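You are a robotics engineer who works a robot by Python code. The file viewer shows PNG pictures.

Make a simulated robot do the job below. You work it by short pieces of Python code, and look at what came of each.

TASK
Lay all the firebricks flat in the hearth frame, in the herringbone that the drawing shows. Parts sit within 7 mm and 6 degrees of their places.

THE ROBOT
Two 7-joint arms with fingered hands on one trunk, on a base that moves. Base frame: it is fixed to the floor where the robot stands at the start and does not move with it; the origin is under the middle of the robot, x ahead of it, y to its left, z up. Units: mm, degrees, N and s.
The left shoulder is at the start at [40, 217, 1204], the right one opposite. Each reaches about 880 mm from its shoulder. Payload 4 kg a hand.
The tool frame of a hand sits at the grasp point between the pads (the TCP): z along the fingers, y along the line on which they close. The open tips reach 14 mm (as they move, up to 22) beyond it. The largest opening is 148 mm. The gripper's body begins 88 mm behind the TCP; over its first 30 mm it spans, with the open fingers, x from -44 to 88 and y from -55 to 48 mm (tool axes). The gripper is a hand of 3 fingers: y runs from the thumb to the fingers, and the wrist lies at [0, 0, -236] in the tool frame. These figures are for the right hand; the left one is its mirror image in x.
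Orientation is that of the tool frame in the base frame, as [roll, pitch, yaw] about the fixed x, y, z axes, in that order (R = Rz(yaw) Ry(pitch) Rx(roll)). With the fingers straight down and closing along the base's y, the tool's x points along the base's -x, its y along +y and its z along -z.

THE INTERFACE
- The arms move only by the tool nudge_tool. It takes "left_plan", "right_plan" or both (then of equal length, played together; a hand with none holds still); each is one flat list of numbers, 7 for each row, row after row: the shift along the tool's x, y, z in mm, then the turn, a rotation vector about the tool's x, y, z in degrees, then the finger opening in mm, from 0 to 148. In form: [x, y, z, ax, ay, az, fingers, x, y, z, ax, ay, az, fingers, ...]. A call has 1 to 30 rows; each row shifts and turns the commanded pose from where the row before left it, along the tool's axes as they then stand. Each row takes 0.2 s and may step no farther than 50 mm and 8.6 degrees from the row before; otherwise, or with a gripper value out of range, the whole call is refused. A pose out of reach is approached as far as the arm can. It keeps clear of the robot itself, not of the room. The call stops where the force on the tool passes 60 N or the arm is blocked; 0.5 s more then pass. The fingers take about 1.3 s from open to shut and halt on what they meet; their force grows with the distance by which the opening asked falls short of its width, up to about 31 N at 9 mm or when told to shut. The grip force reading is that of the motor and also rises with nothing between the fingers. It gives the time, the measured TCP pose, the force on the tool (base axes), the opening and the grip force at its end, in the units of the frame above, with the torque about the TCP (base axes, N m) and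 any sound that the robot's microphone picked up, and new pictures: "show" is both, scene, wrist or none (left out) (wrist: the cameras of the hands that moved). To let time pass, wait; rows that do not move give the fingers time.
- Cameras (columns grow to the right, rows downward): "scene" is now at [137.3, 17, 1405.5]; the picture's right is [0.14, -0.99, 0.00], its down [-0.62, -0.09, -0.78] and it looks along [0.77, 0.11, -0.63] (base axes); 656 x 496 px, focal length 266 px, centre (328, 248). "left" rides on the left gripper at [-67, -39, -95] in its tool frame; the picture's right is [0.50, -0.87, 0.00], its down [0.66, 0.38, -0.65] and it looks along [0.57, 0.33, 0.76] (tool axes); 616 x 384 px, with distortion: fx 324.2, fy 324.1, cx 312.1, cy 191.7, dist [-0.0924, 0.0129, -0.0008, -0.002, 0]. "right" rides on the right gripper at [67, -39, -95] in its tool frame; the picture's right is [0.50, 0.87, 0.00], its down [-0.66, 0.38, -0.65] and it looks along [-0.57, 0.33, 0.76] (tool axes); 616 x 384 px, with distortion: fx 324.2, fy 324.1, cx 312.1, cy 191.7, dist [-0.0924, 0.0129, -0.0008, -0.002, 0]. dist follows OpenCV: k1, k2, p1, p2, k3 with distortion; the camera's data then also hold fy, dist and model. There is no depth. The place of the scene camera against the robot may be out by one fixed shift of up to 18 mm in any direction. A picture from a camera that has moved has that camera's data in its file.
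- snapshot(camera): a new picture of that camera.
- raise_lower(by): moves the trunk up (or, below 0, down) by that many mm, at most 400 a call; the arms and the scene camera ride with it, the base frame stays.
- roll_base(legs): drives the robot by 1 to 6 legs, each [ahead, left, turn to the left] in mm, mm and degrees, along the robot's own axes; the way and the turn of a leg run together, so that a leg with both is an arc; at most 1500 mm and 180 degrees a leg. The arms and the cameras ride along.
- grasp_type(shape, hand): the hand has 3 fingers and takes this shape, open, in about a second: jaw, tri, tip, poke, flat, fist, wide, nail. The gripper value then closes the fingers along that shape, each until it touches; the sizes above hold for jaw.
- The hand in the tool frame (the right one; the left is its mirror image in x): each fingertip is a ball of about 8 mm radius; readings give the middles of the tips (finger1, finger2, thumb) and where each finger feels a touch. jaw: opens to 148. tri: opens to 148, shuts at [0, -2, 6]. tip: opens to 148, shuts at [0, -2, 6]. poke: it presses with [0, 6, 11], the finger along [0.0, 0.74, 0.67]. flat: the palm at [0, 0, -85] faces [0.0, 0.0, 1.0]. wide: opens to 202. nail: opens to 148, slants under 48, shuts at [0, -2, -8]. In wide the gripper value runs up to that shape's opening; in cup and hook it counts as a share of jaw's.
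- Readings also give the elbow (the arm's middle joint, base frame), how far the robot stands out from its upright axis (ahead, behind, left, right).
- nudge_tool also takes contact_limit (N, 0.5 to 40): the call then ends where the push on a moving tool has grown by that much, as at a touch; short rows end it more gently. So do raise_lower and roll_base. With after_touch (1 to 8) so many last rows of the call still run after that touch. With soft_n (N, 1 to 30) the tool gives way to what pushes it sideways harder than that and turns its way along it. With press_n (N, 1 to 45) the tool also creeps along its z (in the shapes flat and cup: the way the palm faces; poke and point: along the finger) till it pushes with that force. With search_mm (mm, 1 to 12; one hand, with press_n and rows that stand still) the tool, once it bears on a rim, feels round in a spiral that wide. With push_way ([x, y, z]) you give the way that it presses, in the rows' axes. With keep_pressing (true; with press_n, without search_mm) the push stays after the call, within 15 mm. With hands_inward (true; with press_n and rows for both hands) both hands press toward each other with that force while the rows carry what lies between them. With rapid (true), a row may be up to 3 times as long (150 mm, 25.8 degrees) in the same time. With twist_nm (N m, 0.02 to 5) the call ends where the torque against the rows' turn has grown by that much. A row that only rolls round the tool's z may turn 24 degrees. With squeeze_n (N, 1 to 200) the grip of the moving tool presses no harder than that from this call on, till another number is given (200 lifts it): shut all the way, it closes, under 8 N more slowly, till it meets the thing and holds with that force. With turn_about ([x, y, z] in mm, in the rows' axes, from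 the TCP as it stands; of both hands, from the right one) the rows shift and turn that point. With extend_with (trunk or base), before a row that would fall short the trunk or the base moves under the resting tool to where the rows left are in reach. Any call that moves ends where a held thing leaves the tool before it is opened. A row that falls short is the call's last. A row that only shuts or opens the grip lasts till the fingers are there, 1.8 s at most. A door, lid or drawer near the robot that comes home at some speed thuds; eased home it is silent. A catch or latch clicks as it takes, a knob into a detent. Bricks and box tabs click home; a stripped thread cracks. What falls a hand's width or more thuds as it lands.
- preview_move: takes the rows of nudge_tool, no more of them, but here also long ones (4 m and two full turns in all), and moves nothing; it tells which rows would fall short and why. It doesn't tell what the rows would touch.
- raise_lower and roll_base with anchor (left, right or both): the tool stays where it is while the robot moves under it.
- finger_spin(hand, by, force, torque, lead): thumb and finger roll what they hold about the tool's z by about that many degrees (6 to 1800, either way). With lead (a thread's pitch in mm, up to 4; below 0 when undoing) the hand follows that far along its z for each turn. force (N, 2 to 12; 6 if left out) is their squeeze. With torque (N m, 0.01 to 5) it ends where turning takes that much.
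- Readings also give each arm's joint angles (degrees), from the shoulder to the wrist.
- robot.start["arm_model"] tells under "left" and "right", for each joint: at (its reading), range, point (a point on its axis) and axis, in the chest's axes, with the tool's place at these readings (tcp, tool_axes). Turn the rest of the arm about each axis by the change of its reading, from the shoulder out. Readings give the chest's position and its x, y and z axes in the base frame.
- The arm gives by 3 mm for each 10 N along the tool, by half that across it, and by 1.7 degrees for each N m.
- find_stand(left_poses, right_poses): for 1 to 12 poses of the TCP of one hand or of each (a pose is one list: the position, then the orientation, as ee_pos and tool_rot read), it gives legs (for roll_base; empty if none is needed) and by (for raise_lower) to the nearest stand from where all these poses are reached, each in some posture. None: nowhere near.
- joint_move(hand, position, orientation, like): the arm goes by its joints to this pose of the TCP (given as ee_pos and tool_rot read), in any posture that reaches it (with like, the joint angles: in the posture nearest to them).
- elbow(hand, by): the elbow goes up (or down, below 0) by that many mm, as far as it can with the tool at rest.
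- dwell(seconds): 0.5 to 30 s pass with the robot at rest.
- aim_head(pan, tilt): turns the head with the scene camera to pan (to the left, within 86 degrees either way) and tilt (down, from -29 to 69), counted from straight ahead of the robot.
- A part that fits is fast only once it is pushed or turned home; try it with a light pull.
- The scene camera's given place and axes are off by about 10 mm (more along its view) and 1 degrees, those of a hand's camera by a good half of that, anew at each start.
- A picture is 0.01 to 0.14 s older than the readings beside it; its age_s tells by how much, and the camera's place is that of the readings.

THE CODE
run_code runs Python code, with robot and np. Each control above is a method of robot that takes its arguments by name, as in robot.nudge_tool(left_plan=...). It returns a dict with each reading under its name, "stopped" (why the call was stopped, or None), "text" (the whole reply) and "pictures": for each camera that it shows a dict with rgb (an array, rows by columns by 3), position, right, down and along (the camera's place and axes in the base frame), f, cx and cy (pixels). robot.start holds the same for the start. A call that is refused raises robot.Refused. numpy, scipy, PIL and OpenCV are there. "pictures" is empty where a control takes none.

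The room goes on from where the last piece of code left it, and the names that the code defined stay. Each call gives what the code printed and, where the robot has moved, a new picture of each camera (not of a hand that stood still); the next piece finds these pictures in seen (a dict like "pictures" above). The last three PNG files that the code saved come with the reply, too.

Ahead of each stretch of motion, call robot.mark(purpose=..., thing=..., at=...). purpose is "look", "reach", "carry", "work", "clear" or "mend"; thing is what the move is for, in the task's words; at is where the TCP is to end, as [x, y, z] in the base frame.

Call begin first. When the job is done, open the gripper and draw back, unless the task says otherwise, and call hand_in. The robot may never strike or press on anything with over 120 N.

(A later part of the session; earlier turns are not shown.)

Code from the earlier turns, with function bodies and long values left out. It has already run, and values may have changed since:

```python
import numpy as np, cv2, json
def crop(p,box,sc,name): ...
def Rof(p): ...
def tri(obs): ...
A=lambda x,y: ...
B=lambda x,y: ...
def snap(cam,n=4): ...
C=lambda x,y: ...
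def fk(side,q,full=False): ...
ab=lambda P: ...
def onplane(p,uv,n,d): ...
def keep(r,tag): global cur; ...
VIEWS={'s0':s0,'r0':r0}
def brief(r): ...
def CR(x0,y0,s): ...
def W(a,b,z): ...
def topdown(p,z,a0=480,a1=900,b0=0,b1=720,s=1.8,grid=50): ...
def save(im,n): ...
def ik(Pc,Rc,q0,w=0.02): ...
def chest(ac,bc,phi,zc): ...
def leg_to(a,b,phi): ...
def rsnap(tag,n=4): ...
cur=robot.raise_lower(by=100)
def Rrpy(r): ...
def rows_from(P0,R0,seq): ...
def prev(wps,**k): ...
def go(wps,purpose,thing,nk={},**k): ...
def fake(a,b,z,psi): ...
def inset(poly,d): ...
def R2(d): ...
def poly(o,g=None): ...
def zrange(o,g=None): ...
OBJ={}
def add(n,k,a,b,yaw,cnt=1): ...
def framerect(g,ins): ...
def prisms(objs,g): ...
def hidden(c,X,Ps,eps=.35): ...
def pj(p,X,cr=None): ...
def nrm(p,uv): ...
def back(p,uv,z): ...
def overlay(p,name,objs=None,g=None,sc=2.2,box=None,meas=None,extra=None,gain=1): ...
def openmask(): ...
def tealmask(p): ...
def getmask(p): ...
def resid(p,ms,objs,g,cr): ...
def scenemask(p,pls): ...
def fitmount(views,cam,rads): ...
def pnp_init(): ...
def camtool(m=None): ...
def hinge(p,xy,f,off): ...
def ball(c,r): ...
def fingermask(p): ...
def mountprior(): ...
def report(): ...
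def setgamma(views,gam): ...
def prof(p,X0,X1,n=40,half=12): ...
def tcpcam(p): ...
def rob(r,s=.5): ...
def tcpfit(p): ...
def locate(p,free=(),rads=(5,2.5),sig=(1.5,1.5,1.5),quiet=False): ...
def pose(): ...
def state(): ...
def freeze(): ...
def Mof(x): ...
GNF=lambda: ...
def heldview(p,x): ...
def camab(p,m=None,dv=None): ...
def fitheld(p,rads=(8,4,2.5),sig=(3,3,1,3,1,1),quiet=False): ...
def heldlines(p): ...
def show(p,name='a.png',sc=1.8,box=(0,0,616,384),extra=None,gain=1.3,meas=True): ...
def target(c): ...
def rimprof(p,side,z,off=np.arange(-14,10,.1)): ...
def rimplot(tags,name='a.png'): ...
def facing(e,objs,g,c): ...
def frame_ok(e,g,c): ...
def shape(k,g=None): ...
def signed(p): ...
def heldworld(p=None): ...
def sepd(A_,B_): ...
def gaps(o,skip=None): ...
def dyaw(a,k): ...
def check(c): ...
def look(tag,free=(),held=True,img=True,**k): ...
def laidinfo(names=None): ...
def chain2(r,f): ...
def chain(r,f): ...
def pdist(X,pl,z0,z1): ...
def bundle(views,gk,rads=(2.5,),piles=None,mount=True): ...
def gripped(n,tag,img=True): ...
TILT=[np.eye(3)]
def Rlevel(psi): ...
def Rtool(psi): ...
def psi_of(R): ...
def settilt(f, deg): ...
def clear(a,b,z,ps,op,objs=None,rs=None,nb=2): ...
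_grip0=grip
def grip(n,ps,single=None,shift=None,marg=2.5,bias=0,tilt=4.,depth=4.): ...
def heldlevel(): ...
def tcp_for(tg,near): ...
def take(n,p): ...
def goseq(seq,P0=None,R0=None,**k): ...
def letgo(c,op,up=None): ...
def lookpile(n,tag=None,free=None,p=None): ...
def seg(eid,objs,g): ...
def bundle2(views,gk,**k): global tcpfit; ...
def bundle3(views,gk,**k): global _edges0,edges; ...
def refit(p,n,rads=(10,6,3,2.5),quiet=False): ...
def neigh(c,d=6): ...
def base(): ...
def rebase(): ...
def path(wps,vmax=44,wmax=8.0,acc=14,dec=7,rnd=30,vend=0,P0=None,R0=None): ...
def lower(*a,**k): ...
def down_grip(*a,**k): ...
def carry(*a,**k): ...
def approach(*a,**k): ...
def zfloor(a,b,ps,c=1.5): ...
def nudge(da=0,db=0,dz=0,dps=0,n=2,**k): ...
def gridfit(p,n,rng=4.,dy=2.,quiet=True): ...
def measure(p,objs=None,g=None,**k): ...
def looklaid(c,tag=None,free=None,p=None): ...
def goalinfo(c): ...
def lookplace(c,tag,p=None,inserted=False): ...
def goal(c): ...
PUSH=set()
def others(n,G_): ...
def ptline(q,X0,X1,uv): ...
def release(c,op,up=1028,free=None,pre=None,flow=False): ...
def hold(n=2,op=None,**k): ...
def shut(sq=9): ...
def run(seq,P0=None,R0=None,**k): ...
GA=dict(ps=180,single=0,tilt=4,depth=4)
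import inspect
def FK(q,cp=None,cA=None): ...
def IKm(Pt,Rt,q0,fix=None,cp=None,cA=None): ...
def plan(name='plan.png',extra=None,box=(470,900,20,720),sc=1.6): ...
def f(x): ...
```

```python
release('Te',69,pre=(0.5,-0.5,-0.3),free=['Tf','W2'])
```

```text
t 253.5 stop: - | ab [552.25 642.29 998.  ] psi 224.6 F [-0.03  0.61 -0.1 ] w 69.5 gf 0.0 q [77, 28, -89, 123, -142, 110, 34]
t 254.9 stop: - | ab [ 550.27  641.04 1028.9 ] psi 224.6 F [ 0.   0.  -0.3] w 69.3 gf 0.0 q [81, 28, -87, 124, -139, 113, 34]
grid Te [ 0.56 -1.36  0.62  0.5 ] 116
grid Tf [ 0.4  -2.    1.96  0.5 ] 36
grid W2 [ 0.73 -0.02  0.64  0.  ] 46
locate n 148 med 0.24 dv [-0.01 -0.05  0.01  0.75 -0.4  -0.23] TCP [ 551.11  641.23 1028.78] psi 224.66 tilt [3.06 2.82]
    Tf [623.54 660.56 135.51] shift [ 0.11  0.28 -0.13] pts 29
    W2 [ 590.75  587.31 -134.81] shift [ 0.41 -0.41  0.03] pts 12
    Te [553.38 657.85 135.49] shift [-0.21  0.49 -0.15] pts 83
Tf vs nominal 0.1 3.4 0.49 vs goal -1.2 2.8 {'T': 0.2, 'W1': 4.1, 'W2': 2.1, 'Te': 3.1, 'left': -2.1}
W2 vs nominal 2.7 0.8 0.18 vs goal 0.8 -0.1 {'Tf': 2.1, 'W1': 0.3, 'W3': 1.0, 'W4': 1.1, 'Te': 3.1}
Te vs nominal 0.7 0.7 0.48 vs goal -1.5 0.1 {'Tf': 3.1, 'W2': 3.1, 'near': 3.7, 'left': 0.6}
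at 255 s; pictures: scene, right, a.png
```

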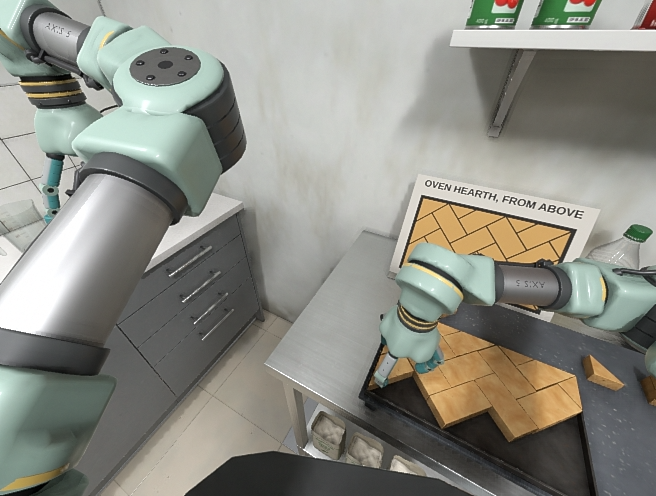

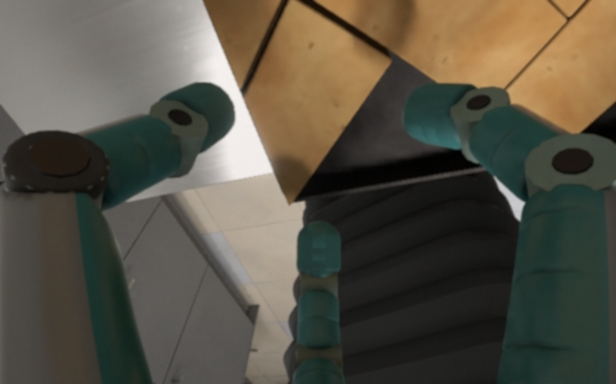

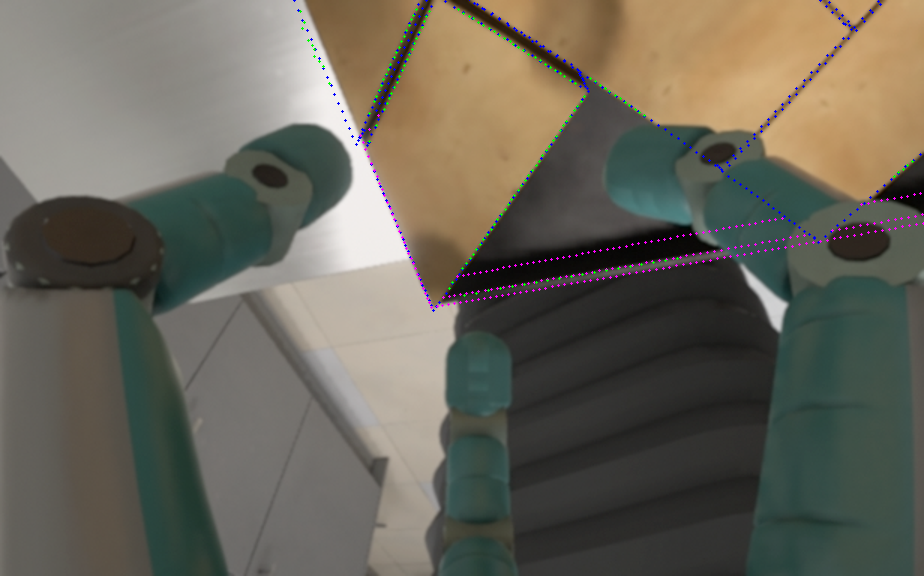

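```python
OBJ['Tf'].update(a=625.31,b=658.15,yaw=135.2)
OBJ['W2'].update(a=590.4,b=587.2,yaw=-134.8)
laidinfo(['Te','Tf','W2'])
goalinfo('Tc')
for tilt,depth in ((0,6),(0,5),(1,5),(2,5),(2,4),(4,4)):
    for marg in (2.5,1.8):
        G_=grip('Rb',360,single=180,shift=-7,marg=marg,tilt=tilt,depth=depth); print(tilt,depth,marg,np.round(G_,1),others('Rb',G_))
```

```text
Tf vs nominal 1.9 0.9 0.19 vs goal 0.5 0.4 {'T': 0.9, 'W1': 1.2, 'W2': 1.9, 'Te': 2.7, 'left': 0.4}
W2 vs nominal 2.3 0.7 0.19 vs goal 0.4 -0.2 {'Tf': 1.9, 'W1': 0.4, 'W3': 1.1, 'W4': 0.8, 'Te': 2.9}
Te vs nominal 0.7 0.7 0.48 vs goal -1.5 0.1 {'Tf': 2.7, 'W2': 2.9, 'near': 3.7, 'left': 0.6}
Tc goal vs nominal 2.5 0.7 0.01 {'W2': 1.9, 'W4': 1.9, 'Te': 0.7, 'near': 4.2}
0 6 2.5 [769.5 604.  982.1 360.1  76. ] [(67.9, 'rim1'), (68.1, 'rim1'), (-0.9, 'W1')]
0 6 1.8 [769.2 604.  982.1 360.1  74.1] [(67.2, 'rim1'), (67.4, 'rim1'), (-0.5, 'W1')]
0 5 2.5 [769.5 604.  983.1 360.1  76. ] [(68.0, 'rim1'), (68.1, 'rim1'), (-0.5, 'W1')]
0 5 1.8 [769.2 604.  983.1 360.1  74.1] [(67.3, 'rim1'), (67.4, 'rim1'), (-0.0, 'W1')]
1 5 2.5 [769.6 604.  982.4 360.1  76. ] [(67.9, 'rim1'), (68.1, 'rim1'), (-0.5, 'rim1')]
1 5 1.8 [769.3 604.  982.4 360.1  74.1] [(67.2, 'rim1'), (67.4, 'rim1'), (0.2, 'W1')]
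2 5 2.5 [769.7 604.  981.6 360.1  76. ] [(67.9, 'rim1'), (68.0, 'rim1'), (-0.4, 'rim1')]
2 5 1.8 [769.5 604.  981.6 360.1  74.1] [(67.2, 'rim1'), (67.3, 'rim1'), (0.2, 'rim1')]
2 4 2.5 [769.7 604.  982.6 360.1  76. ] [(67.9, 'rim1'), (68.0, 'rim1'), (-0.0, 'rim1')]
2 4 1.8 [769.5 604.  982.6 360.1  74.1] [(67.2, 'rim1'), (67.3, 'rim1'), (0.6, 'rim1')]
4 4 2.5 [769.9 604.  981.1 360.1  76. ] [(67.9, 'rim1'), (68.0, 'rim1'), (0.1, 'rim1')]
4 4 1.8 [769.7 604.  981.1 360.1  74.1] [(67.2, 'rim1'), (67.3, 'rim1'), (0.7, 'rim1')]
at 255 s; pictures: none, as the robot has not moved
```

```python
G_=grip('Rb',360,single=180,shift=-8,marg=2.5,tilt=0,depth=6);print(G_,TILT)
a,b,z,ps,op=G_
for da,dz in ((0.5,14),(0.5,10),(0.5,8),(0.5,6),(1.5,4.5),(2.5,3),(3.5,1.5),(4,0)):
    c=clear(a+da,b,z+dz,ps,op,nb=3);print(da,dz,c[2],c[0][0],c[1][0])
```

```text
(np.float64(769.4732816699475), np.float64(604.9920678220749), np.float64(982.1), np.float64(360.0956247797301), np.float64(76.0)) [array([[ 1.,  0.,  0.],
       [ 0.,  1., -0.],
       [-0.,  0.,  1.]])]
0.5 14 [(4.8, 'Rb'), (5.0, 'W1'), (5.2, 'T')] (5.6, 'Rb') (5.6, 'Rb')
0.5 10 [(2.8, 'Rb'), (3.4, 'W1'), (3.6, 'T')] (3.7, 'Rb') (3.7, 'Rb')
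0.5 8 [(2.2, 'Rb'), (2.6, 'W1'), (2.8, 'T')] (3.2, 'Rb') (3.2, 'Rb')
0.5 6 [(1.8, 'W1'), (2.0, 'Rb'), (2.0, 'T')] (3.0, 'Rb') (3.0, 'Rb')
1.5 4.5 [(1.0, 'Rb'), (2.2, 'W1'), (2.4, 'T')] (4.0, 'Rb') (4.0, 'Rb')
2.5 3 [(0.0, 'Rb'), (2.4, 'W1'), (2.6, 'T')] (5.0, 'Rb') (5.0, 'Rb')
3.5 1.5 [(-1.0, 'Rb'), (2.8, 'W1'), (3.0, 'T')] (6.0, 'Rb') (6.0, 'Rb')
4 0 [(-1.5, 'Rb'), (2.6, 'W1'), (2.8, 'T')] (6.5, 'Rb') (6.5, 'Rb')
at 255 s; pictures: none, as the robot has not moved
```

```python
Gh=(G_[0]+0.5,)+tuple(G_[1:])
approach('Rb',Gh,zc=1035,free=[])
```

```text
stop error [-0.35 -1.26  0.78] psi 0.08
t 259.8 stop: - | ab [ 771.49  604.22 1003.9 ] psi 359.9 F [ 0.4  0.5 -0.3] w 75.5 gf 0.1 q [93, 28, -108, 74, -109, 89, -140]
refit Rb [757.92 596.93 -89.95] shift [-0.07 -0.04 -0.05] n 166 med 0.1 [('t0', 22), ('b0', 22), ('t1', 26), ('t2', 46), ('t3', 28), ('b3', 19), ('v3', 3)]
locate n 236 med 0.14 dv [-0.    0.02  0.03 -0.34  0.68  1.02] TCP [ 772.    605.41 1005.07] psi 360.00 tilt [-0.08 -0.16]
at 260 s; pictures: scene, right, a.png
```

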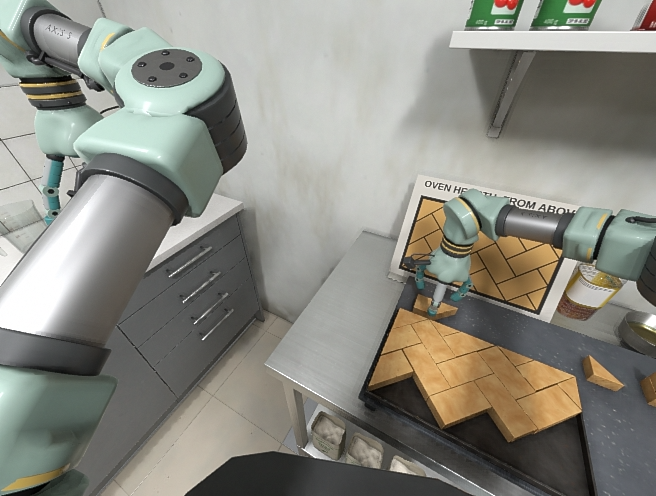

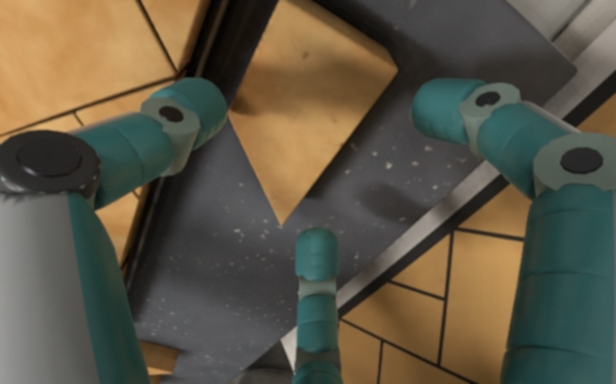

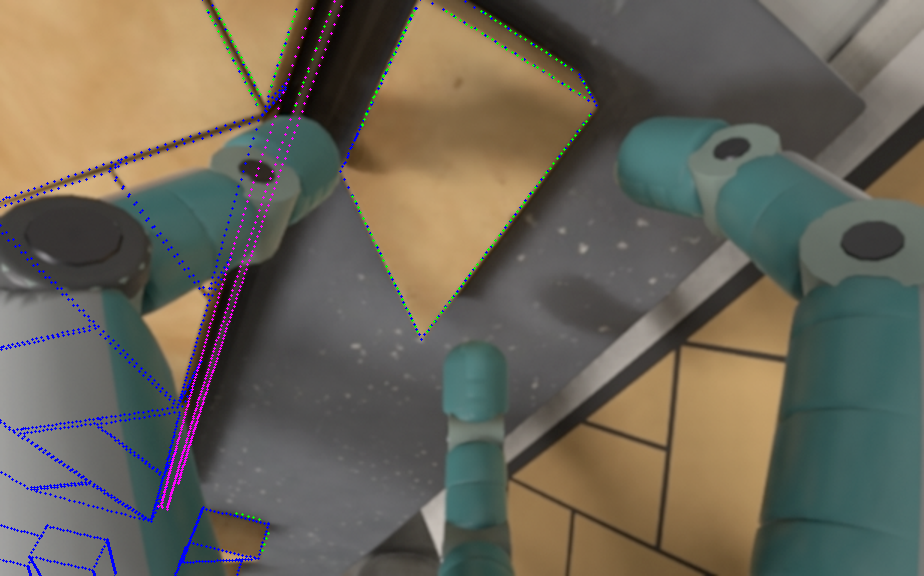

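```python
G_=grip('Rb',360,single=180,shift=-8,marg=2.5,tilt=0,depth=6);print(G_)
a,b,z,ps,op=G_
rebase();P0,R0=pose();print(ab(P0))
seq=[(W(a+da,b,z+dz),Rtool(ps),op) for da,dz in ((0.9,18.5),(0.5,14),(0.5,9.5),(0.7,6),(2.2,3),(3.7,0))]
robot.mark(purpose='reach',thing='cut firebrick',at=[float(x) for x in np.round(seq[-1][0])])
run(seq,P0,R0,contact_limit=4.0)
if not cur['stopped']:
    OBJ['Rb']['a']+=1.2
    shut(9);gripped('Rb','Rbg')
```

```text
(np.float64(769.3703044519514), np.float64(604.8923899701894), np.float64(982.1), np.float64(360.0439184205313), np.float64(76.0))
stop error [ 2.03  0.41 -0.03] psi -0.10
[[ 771.39  605.28 1005.08]]
t 261.5 stop: - | ab [770.53 605.34 980.3 ] psi 359.9 F [-0.67  0.26  0.5 ] w 75.5 gf 0.1 q [90, 27, -108, 73, -110, 86, -139]
t 263.3 stop: - | ab [770.63 605.36 980.1 ] psi 359.9 F [-0.35 -0.28  0.6 ] w 61.3 gf 9.0 q [90, 27, -108, 73, -110, 86, -140]
  >> ['right_mean force: [-0.05, 0.1, 0.08]', 'right_touch: [[29.2, 12.3, 5.0], [-29.8, 12.1, 5.2], [0.2, -36.0, 6.2]]']
tips [[29.5, 17.1, 4.9], [-29.9, 18.0, 5.0], [-0.3, -41.7, 5.9]]
held [-11.89  -9.28 -24.12 -90.29   0.19  -0.61] change [ 2.11 -1.28  0.88 -0.29  0.19 -0.61] sd [0.19 0.17 0.21 0.19 0.27 0.48] n 211 med 0.14 [('t0', 28), ('b0', 27), ('t1', 40), ('t2', 29), ('t3', 43), ('b3', 41), ('v3', 3)]
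locate n 85 med 0.31 dv [-0.01 -0.01  0.01  0.45 -0.31  0.07] TCP [771.38 604.96 980.27] psi 359.91 tilt [-0.16 -0.11]
at 263 s; pictures: scene, right, a.png
```

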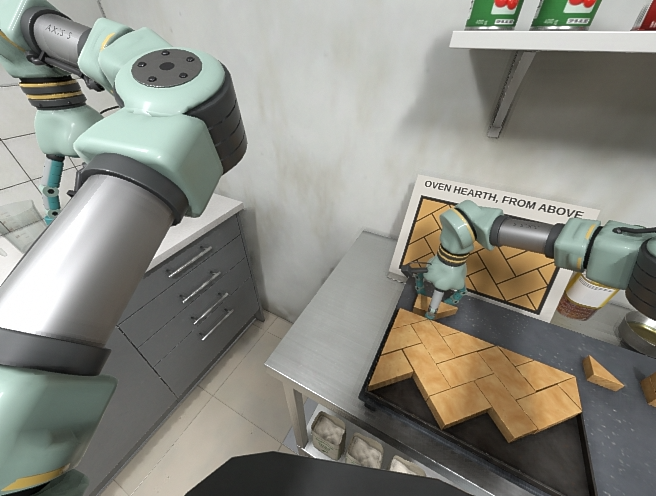

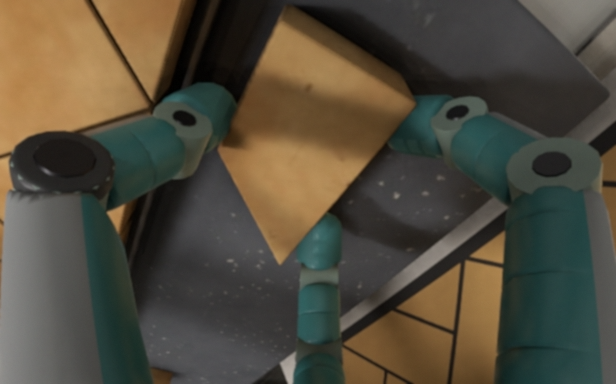

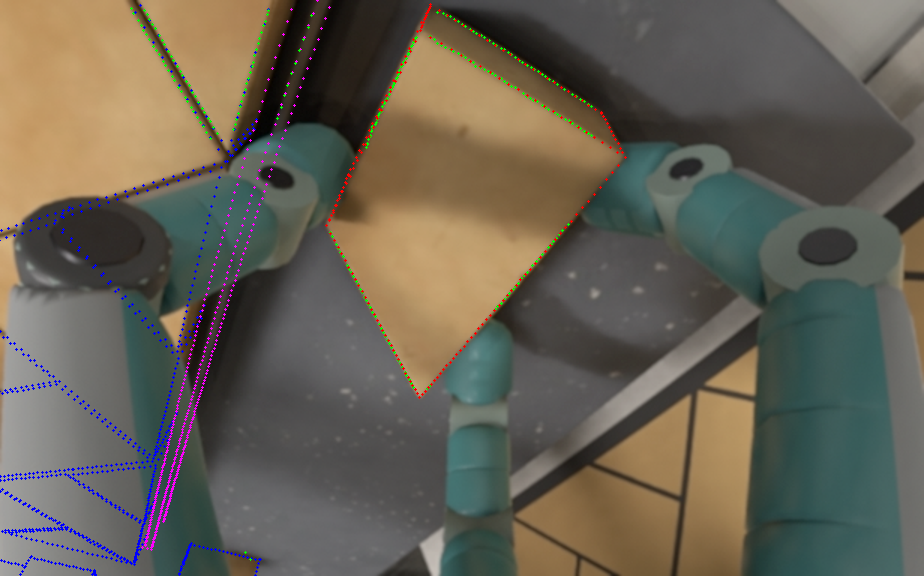

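```python
p=carry('Tc',(-4,0),315,zc=1040)
```

```text
stop error [-1.69  0.07 -1.83] psi -0.13
t 266.5 stop: - | ab [ 529.59  583.82 1016.1 ] psi 315.4 F [ 0.12 -0.08 -2.4 ] w 59.0 gf 9.0 q [90, 35, -101, 131, -128, 98, -48]
  >> ['right_touch: [[25.3, 13.5, 5.1], [-25.8, 12.9, 5.2], [-0.6, -35.5, 6.0]]']
held [-11.15  -8.66 -24.51 -89.74   1.63  -1.26] change [ 0.73  0.62 -0.39  0.55  1.44 -0.65] sd [0.21 0.12 0.25 0.2  0.22 0.53] n 204 med 0.17 [('t0', 27), ('b0', 26), ('t1', 39), ('t2', 23), ('t3', 44), ('b3', 41), ('v3', 4)]
locate n 131 med 0.15 dv [-0.06 -0.01  0.    0.18 -0.37  0.17] TCP [ 530.59  583.57 1015.87] psi 315.35 tilt [-0.1  -0.07]
    W2 [ 590.68  586.92 -134.89] shift [ 0.28 -0.28 -0.09] pts 21
    W4 [556.06 517.38 135.08] shift [ 0.09  0.09 -0.01] pts 16
    Te [553.48 657.66 135.46] shift [ 0.1  -0.18 -0.03] pts 38
piece-goal da -3.3 db -2.0 dyaw 0.61 | bottom 30.1 over floor | tilt [-1.94 -0.2 ] gaps {'W2': 3.4, 'W4': 2.5, 'Te': 4.5, 'near': 0.7}
W2 vs nominal 2.6 0.4 0.10 vs goal 0.7 -0.5 {'Tf': 1.9, 'W1': 0.0, 'W3': 0.8, 'W4': 0.7, 'Te': 3.1}
W4 vs nominal 3.3 1.6 0.07 vs goal 1.0 0.3 {'W3': 0.7, 'W2': 0.7, 'W6': 1.0, 'near': 5.5}
Te vs nominal 0.8 0.5 0.45 vs goal -1.4 -0.1 {'Tf': 2.7, 'W2': 3.1, 'near': 3.8, 'left': 0.8}
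at 267 s; pictures: scene, right, a.png
```

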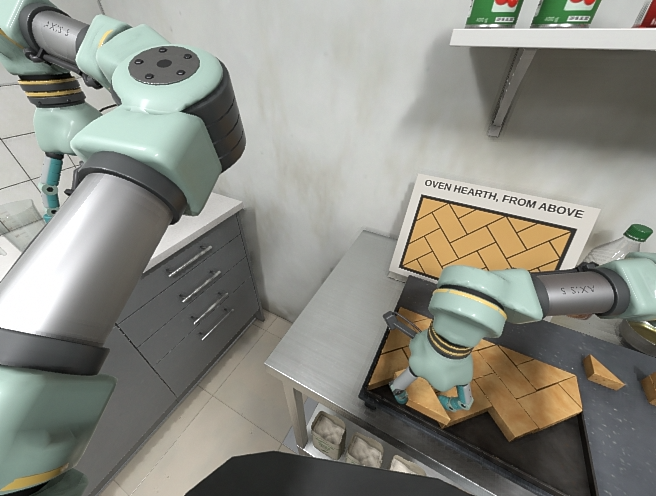

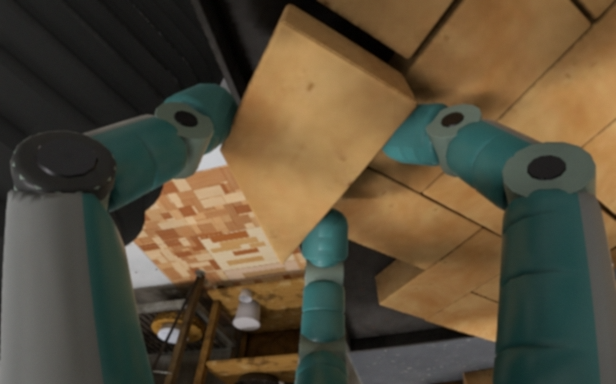

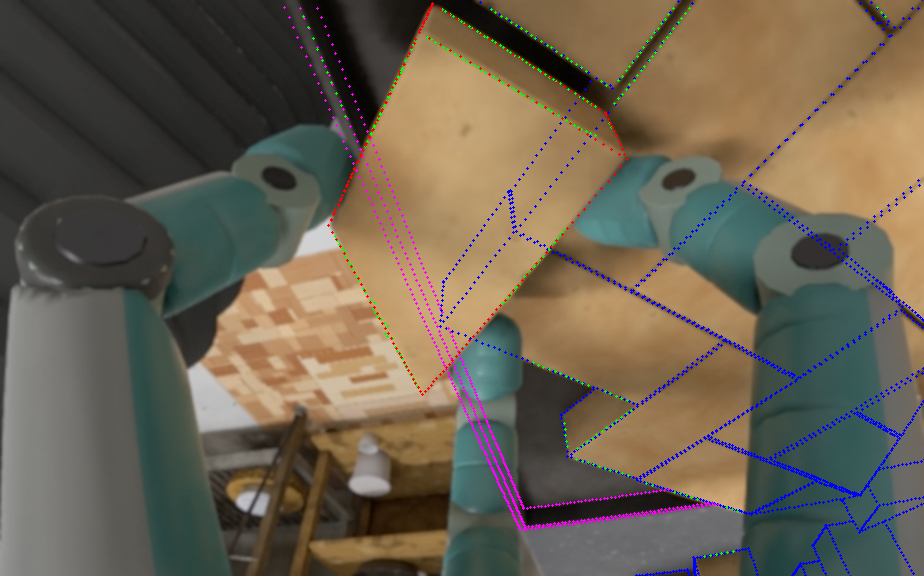

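```python
lower('Tc',np.array([-3.5,0.]),push=(0,-0.4))
```

```text
stop error [-0.23 -1.88 -0.05] psi 0.04
end [533.81 584.94] 1001.099999999997 in 1008.3117036147695 drop 15.3
t 268.0 stop: - | ab [ 533.79  584.73 1001.7 ] psi 314.9 F [ 0.73 -0.05 -1.6 ] w 59.0 gf 9.0 q [88, 35, -102, 130, -130, 97, -48]
  >> ['right_touch: [[26.3, 13.2, 5.1], [-26.5, 13.5, 4.3], [0.4, -35.3, 5.4]]']
held [-11.43  -8.83 -24.63 -89.69   1.42  -1.23] change [-0.27 -0.17 -0.12  0.04 -0.2   0.04] sd [0.2  0.24 0.24 0.22 0.34 0.36] n 133 med 0.23 [('t0', 26), ('t1', 39), ('t2', 24), ('t3', 44)]
locate n 126 med 0.12 dv [-0.01  0.   -0.    0.1  -0.29 -0.26] TCP [ 534.25  585.05 1000.77] psi 314.91 tilt [0.26 0.11]
    W2 [ 590.59  586.59 -134.93] shift [-0.09 -0.33 -0.04] pts 33
    W4 [556.04 517.36 135.06] shift [-0.02 -0.02 -0.02] pts 17
    Te [553.6  657.55 135.49] shift [ 0.12 -0.12  0.03] pts 22
piece-goal da 0.2 db -0.2 dyaw 0.21 | bottom 14.8 over floor | tilt [-2.13 -0.25] gaps {'W2': 2.2, 'W4': 1.5, 'Te': 0.8, 'near': 4.4}
W2 vs nominal 2.5 0.1 0.06 vs goal 0.6 -0.8 {'Tf': 2.2, 'W1': -0.1, 'W3': 0.7, 'W4': 0.4, 'Te': 3.1}
W4 vs nominal 3.3 1.6 0.05 vs goal 1.0 0.2 {'W3': 0.8, 'W2': 0.4, 'W6': 1.1, 'near': 5.5}
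Te vs nominal 0.9 0.4 0.47 vs goal -1.3 -0.2 {'Tf': 2.7, 'W2': 3.1, 'near': 3.9, 'left': 0.9}
at 268 s; pictures: scene, right, a.png
```

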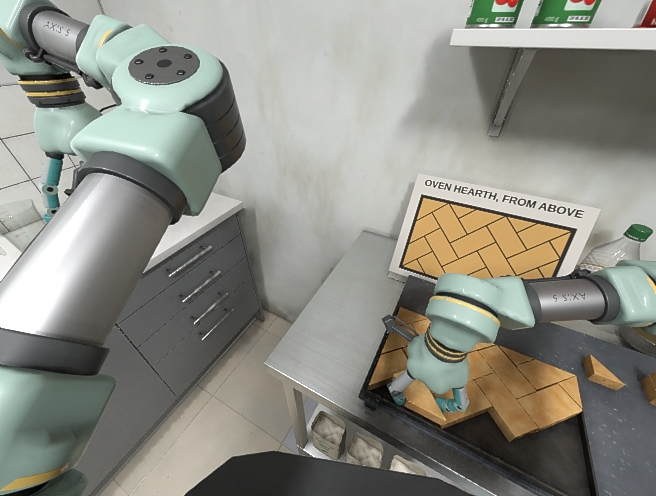

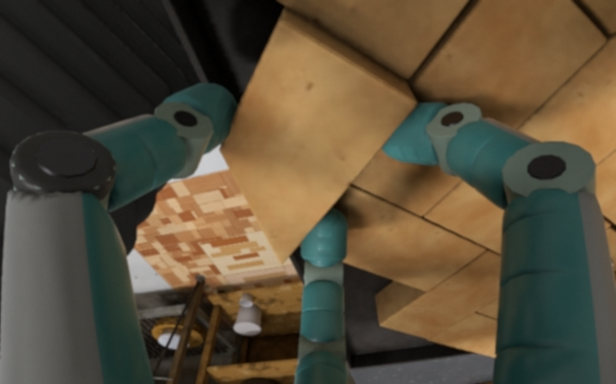

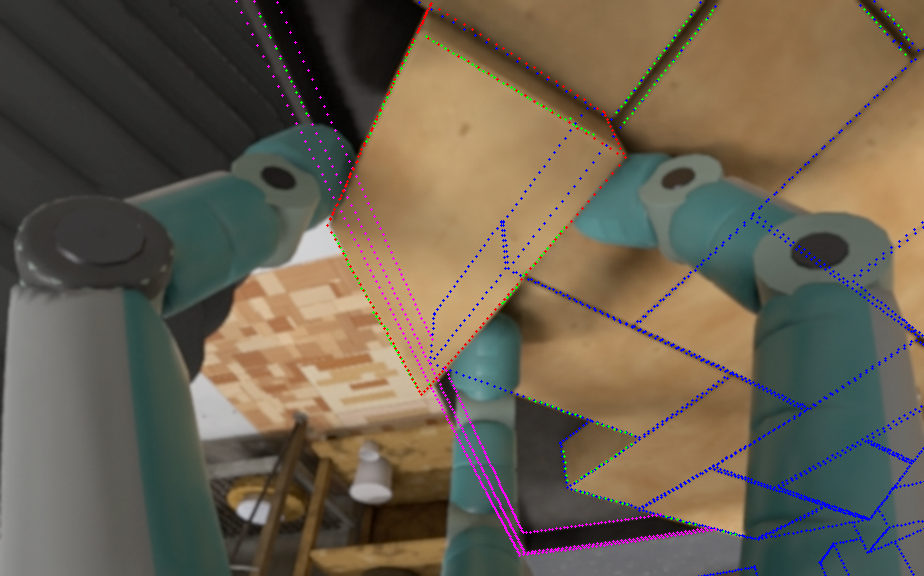

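```python
print(clear(534.2,585,1000.8,314.9,74))
release('Tc',74,free=['W4','Te'])
```

```text
[[(0.5, 'W2'), (6.1, 'Te')], [(0.5, 'W4'), (23.2, 'rim3')], [(12.7, 'rim3'), (33.7, 'Te')]]
t 269.2 stop: - | ab [ 533.48  585.69 1001.7 ] psi 314.9 F [-0.39  0.84  0.6 ] w 74.1 gf 0.1 q [88, 35, -102, 130, -130, 97, -48]
  >> ['right_mean force: [0.22, 0.07, -0.84]']
t 270.5 stop: - | ab [ 533.33  587.3  1028.8 ] psi 314.8 F [ 0.1   0.02 -0.3 ] w 74.6 gf 0.1 q [91, 35, -100, 130, -126, 99, -49]
grid Tc [ 0.65 -2.68 -1.36  2.  ] 119
grid W4 [ 0.62 -0.35 -0.68  0.  ] 138
grid Te [ 0.9  -0.02 -0.68  0.  ] 28
locate n 239 med 0.14 dv [-0.01 -0.02 -0.    0.76  0.01  0.34] TCP [ 534.13  586.86 1029.28] psi 314.85 tilt [-0.19 -0.06]
    W4 [556.26 516.89 135.  ] shift [ 0.56  0.21 -0.04] pts 30
    Te [553.27 657.17 135.46] shift [-0.28  0.28 -0.03] pts 15
    Tc [ 517.01  585.01 -132.87] shift [-0.5  -0.44  0.01] pts 85
W4 vs nominal 3.5 1.1 -0.01 vs goal 1.2 -0.2 {'W3': 1.0, 'W2': 0.5, 'W6': 0.6, 'Tc': 1.2, 'near': 5.7}
Te vs nominal 0.6 -0.0 0.44 vs goal -1.6 -0.6 {'Tf': 3.2, 'W2': 3.1, 'Tc': 3.2, 'near': 3.6, 'left': 1.3}
Tc vs nominal -0.4 -1.5 2.12 vs goal -3.0 -2.3 {'W2': 3.1, 'W4': 1.2, 'Te': 3.2, 'near': 0.8}
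at 270 s; pictures: scene, right, a.png
```

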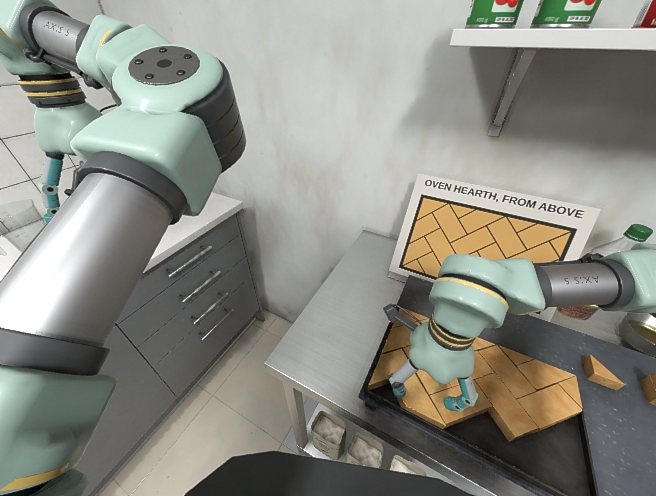

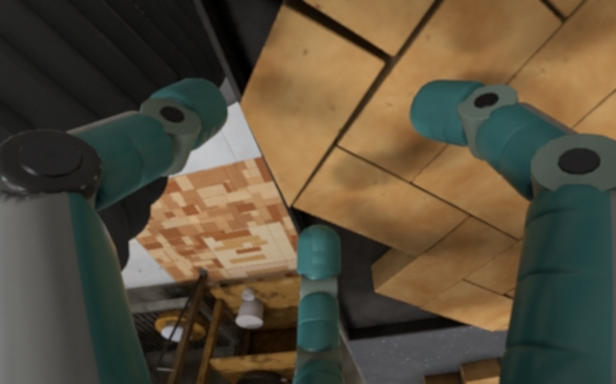

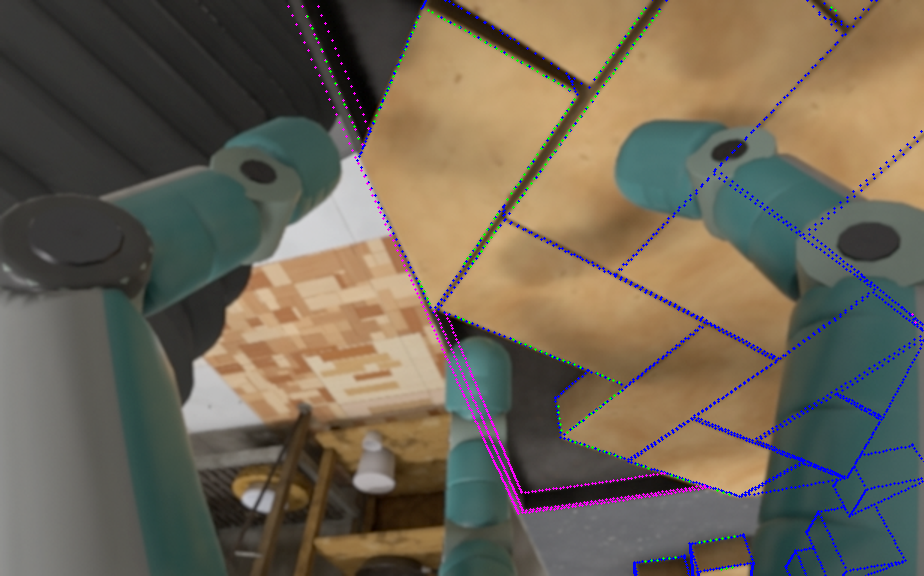

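```python
goalinfo('s3');print(GA,PUSH)
for ps in (135,255):
    G_=grip('tc0',**dict(GA,ps=ps));print(np.round(G_,1),TILT,others('tc0',G_),clear(*G_))
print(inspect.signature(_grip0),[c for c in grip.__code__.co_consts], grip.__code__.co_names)
print({k:OBJ[k] for k in ('tc0','tb1','tb0','ta1','ta0')})
```

```text
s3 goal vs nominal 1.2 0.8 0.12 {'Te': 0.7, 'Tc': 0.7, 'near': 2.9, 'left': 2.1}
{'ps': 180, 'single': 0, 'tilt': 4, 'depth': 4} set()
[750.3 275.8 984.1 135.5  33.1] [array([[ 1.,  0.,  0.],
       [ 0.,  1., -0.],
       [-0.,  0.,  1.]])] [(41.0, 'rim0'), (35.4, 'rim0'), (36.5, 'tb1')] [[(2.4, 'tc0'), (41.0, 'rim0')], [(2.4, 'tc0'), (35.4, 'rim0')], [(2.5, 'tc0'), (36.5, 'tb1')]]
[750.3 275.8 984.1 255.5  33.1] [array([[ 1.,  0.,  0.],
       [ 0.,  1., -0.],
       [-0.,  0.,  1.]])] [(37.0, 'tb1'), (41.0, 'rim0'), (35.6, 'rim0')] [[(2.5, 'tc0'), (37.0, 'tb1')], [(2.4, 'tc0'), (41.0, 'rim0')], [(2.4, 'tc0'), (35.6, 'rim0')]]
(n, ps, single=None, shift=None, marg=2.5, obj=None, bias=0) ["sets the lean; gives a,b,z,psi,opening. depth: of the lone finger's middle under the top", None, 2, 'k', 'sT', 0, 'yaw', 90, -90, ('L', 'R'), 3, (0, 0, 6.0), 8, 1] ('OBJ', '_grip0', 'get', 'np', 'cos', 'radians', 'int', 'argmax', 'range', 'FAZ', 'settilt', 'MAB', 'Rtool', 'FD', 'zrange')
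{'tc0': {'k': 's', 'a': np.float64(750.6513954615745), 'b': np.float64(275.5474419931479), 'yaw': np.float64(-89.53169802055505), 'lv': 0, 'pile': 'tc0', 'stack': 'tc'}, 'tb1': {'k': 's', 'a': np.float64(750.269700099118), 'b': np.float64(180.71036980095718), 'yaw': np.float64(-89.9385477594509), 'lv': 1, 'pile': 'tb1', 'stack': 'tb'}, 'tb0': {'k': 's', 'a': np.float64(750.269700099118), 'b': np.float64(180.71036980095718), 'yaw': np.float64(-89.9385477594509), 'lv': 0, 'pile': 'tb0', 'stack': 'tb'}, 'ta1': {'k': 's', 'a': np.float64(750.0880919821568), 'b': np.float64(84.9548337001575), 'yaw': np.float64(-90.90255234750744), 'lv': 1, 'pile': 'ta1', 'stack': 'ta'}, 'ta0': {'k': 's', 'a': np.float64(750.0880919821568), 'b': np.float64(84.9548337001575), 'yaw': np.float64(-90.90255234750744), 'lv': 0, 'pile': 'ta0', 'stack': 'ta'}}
at 270 s; pictures: none, as the robot has not moved
```

```python
GT=dict(marg=4,depth=4.5)
G_=grip('tc0',255,**GT);print(np.round(G_,1))
approach('tc0',G_,zc=1030,free=[])
```

```text
[750.3 275.8 983.6 255.5  36.1]
stop error [-0.12  1.81  1.28] psi -0.06
t 274.2 stop: - | ab [ 748.64  275.3  1001.8 ] psi 255.4 F [-1.07 -0.74  0.4 ] w 35.1 gf 0.0 q [88, 71, -100, 90, -119, 94, -64]
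refit tc0 [750.65 275.81 -89.91] shift [-0.    0.26 -0.38] n 87 med 0.27 [('t0', 23), ('t1', 22), ('b1', 22), ('t2', 16), ('b2', 4)]
locate n 199 med 0.23 dv [ 0.01  0.   -0.03 -0.03 -0.19 -0.33] TCP [ 749.46  274.63 1001.82] psi 255.28 tilt [-0.12  0.28]
at 274 s; pictures: scene, right, a.png
```

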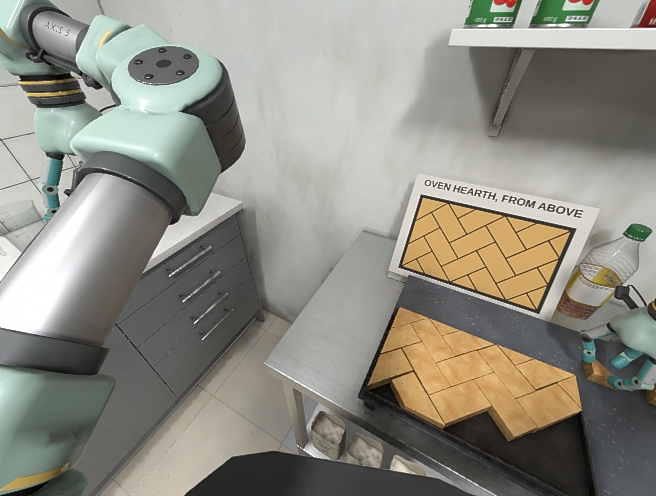

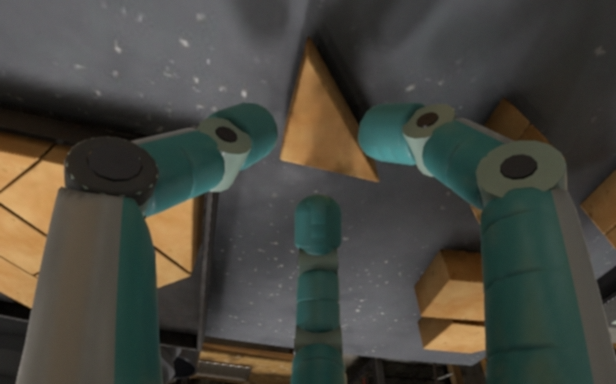

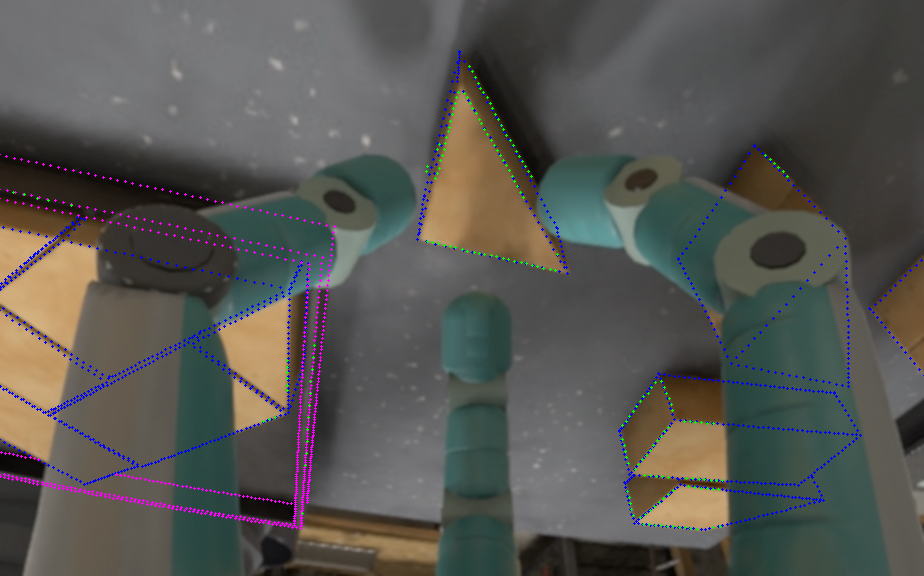

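```python
G_=grip('tc0',255,**GT);print(np.round(G_,1))
down_grip('tc0',G_,sq=8)
if not cur['stopped']: gripped('tc0','tc0g')
```

```text
[750.3 276.1 983.6 255.1  36.1]
stop error [-0.89 -1.21 -3.28] psi -0.19
t 275.8 stop: - | ab [750.07 275.31 982.5 ] psi 255.4 F [0.6  0.54 0.6 ] w 35.1 gf 0.1 q [86, 71, -100, 90, -118, 91, -63]
t 276.8 stop: - | ab [750.31 275.15 982.1 ] psi 255.4 F [-0.13 -0.34  0.3 ] w 24.9 gf 5.5 q [86, 71, -100, 90, -118, 91, -63]
  >> ['right_mean force: [0.11, -0.15, 0.3]', 'right_touch: [[12.9, 7.5, 5.5], [-10.7, 8.3, 6.5], [1.3, -13.8, 5.7]]']
tips [[17.7, 10.8, 5.0], [-17.6, 10.3, 5.2], [-0.2, -20.3, 6.1]]
held [  0.74  -0.18 -26.29  14.23   0.46   0.01] change [ 0.53 -0.55 -0.49 -0.77  0.46  0.01] sd [0.4  0.45 0.58 0.33 0.54 0.49] n 92 med 0.14 [('t0', 15), ('t1', 28), ('b1', 19), ('v1', 5), ('t2', 12), ('b2', 13)]
locate n 89 med 0.28 dv [-0.01  0.02 -0.02 -0.53 -0.17  0.01] TCP [749.61 275.25 982.1 ] psi 255.33 tilt [-0.16  0.26]
at 277 s; pictures: scene, right, a.png
```

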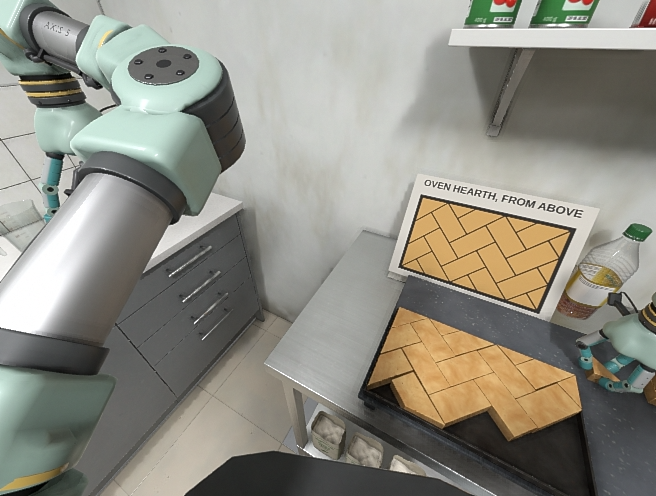

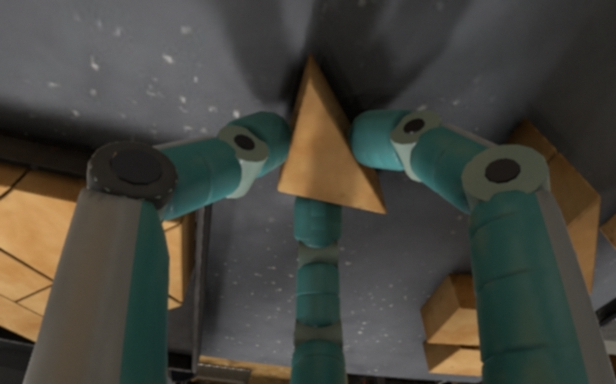

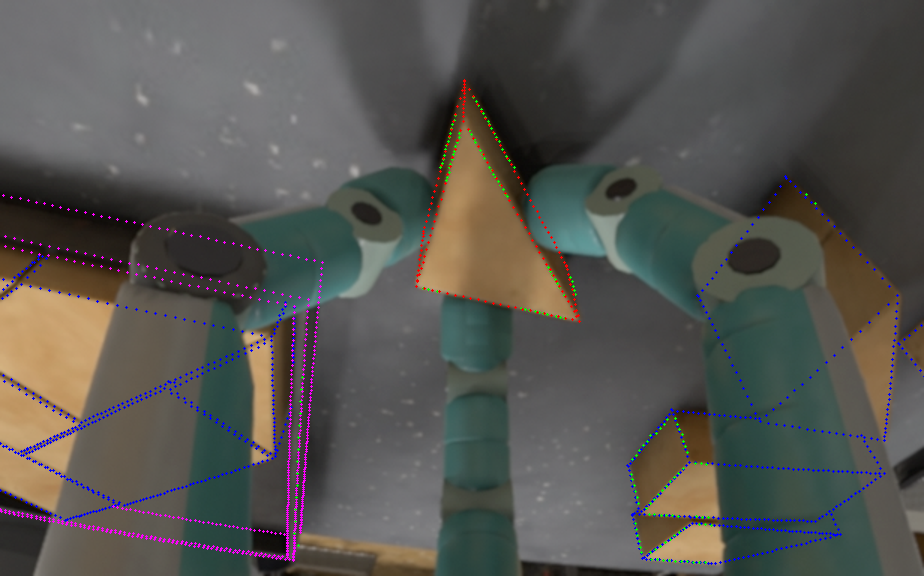

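```python
print(heldlevel())
p=carry('s3',(-3,0),120,zc=1035)
```

```text
(array([  0.74,  -0.18, -26.29]), np.float64(14.233069155751446))
stop error [-0.69 -0.85 -0.8 ] psi 0.26
t 282.7 stop: - | ab [ 511.72  640.41 1015.8 ] psi 120.8 F [-0.4   0.42 -1.2 ] w 24.7 gf 8.4 q [71, 24, -79, 126, -149, 129, 132]
  >> ['right_touch: [[12.9, 7.7, 6.2], [-11.0, 8.2, 5.8], [0.1, -14.3, 6.5]]']
held [  0.67   0.48 -26.12  14.59   0.29   0.01] change [-0.07  0.66  0.16  0.36 -0.17  0.  ] sd [0.28 0.21 0.28 0.45 0.29 0.26] n 97 med 0.51 [('t0', 16), ('t1', 26), ('b1', 23), ('v1', 5), ('t2', 12), ('b2', 15)]
locate n 109 med 0.21 dv [-0.02 -0.03 -0.    0.26 -0.66  0.87] TCP [ 512.33  639.74 1016.79] psi 120.81 tilt [ 0.17 -0.19]
    Te [553.27 657.5  135.47] shift [-0.    0.33  0.01] pts 7
    Tc [ 517.09  584.98 -132.83] shift [ 0.08 -0.02  0.03] pts 53
piece-goal da -3.7 db -0.1 dyaw 0.02 | bottom 29.2 over floor | tilt [0.19 0.42] gaps {'Te': 3.4, 'Tc': 3.2, 'near': -0.6, 'left': 2.1}
Te vs nominal 0.6 0.3 0.46 vs goal -1.6 -0.3 {'Tf': 3.0, 'W2': 3.3, 'Tc': 3.4, 'near': 3.6, 'left': 0.9}
Tc vs nominal -0.3 -1.5 2.16 vs goal -2.9 -2.4 {'W2': 3.0, 'W4': 1.1, 'Te': 3.4, 'near': 0.9}
at 283 s; pictures: scene, right, a.png
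```

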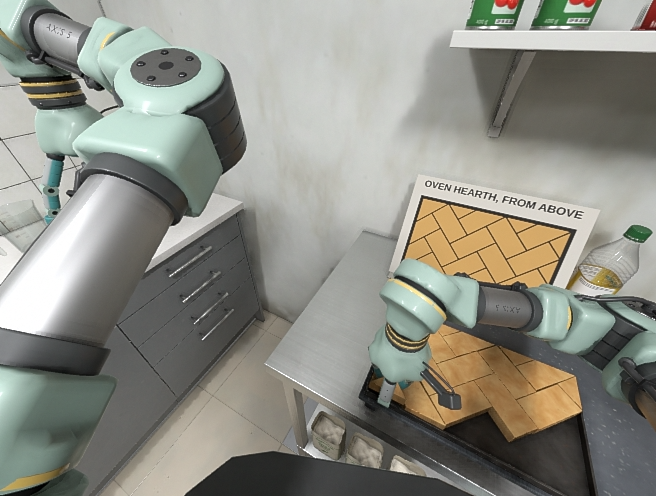

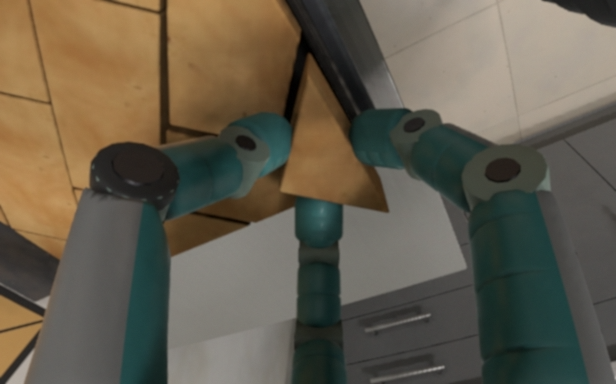

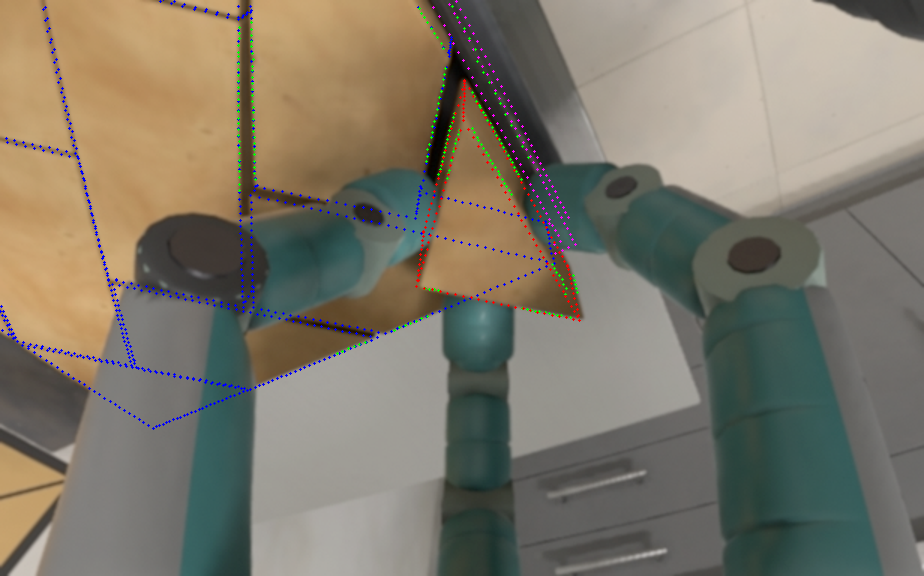

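```python
p=VIEWS['h_s3']
fitheld(p,rads=(5,3,2),sig=(2,2,0.7,4,1.5,1.5))
show(p,'a.png',sc=5,box=(240,30,430,240))
crop(p,(240,30,430,240),5,'b.png')
check('s3')
```

```text
held [  0.7    0.61 -25.31  14.97  -1.23  -0.36] change [-0.03  0.63  0.93  0.65 -1.65 -0.37] sd [0.35 0.3  0.44 0.3  0.46 0.52] n 96 med 0.16 [('t0', 16), ('t1', 26), ('b1', 22), ('v1', 4), ('t2', 13), ('b2', 15)]
piece-goal da -4.2 db -0.4 dyaw 0.67 | bottom 30.2 over floor | tilt [-1.04 -0.75] gaps {'Te': 4.1, 'Tc': 3.5, 'near': -1.5, 'left': 2.6}
at 283 s; pictures: a.png, b.png
```

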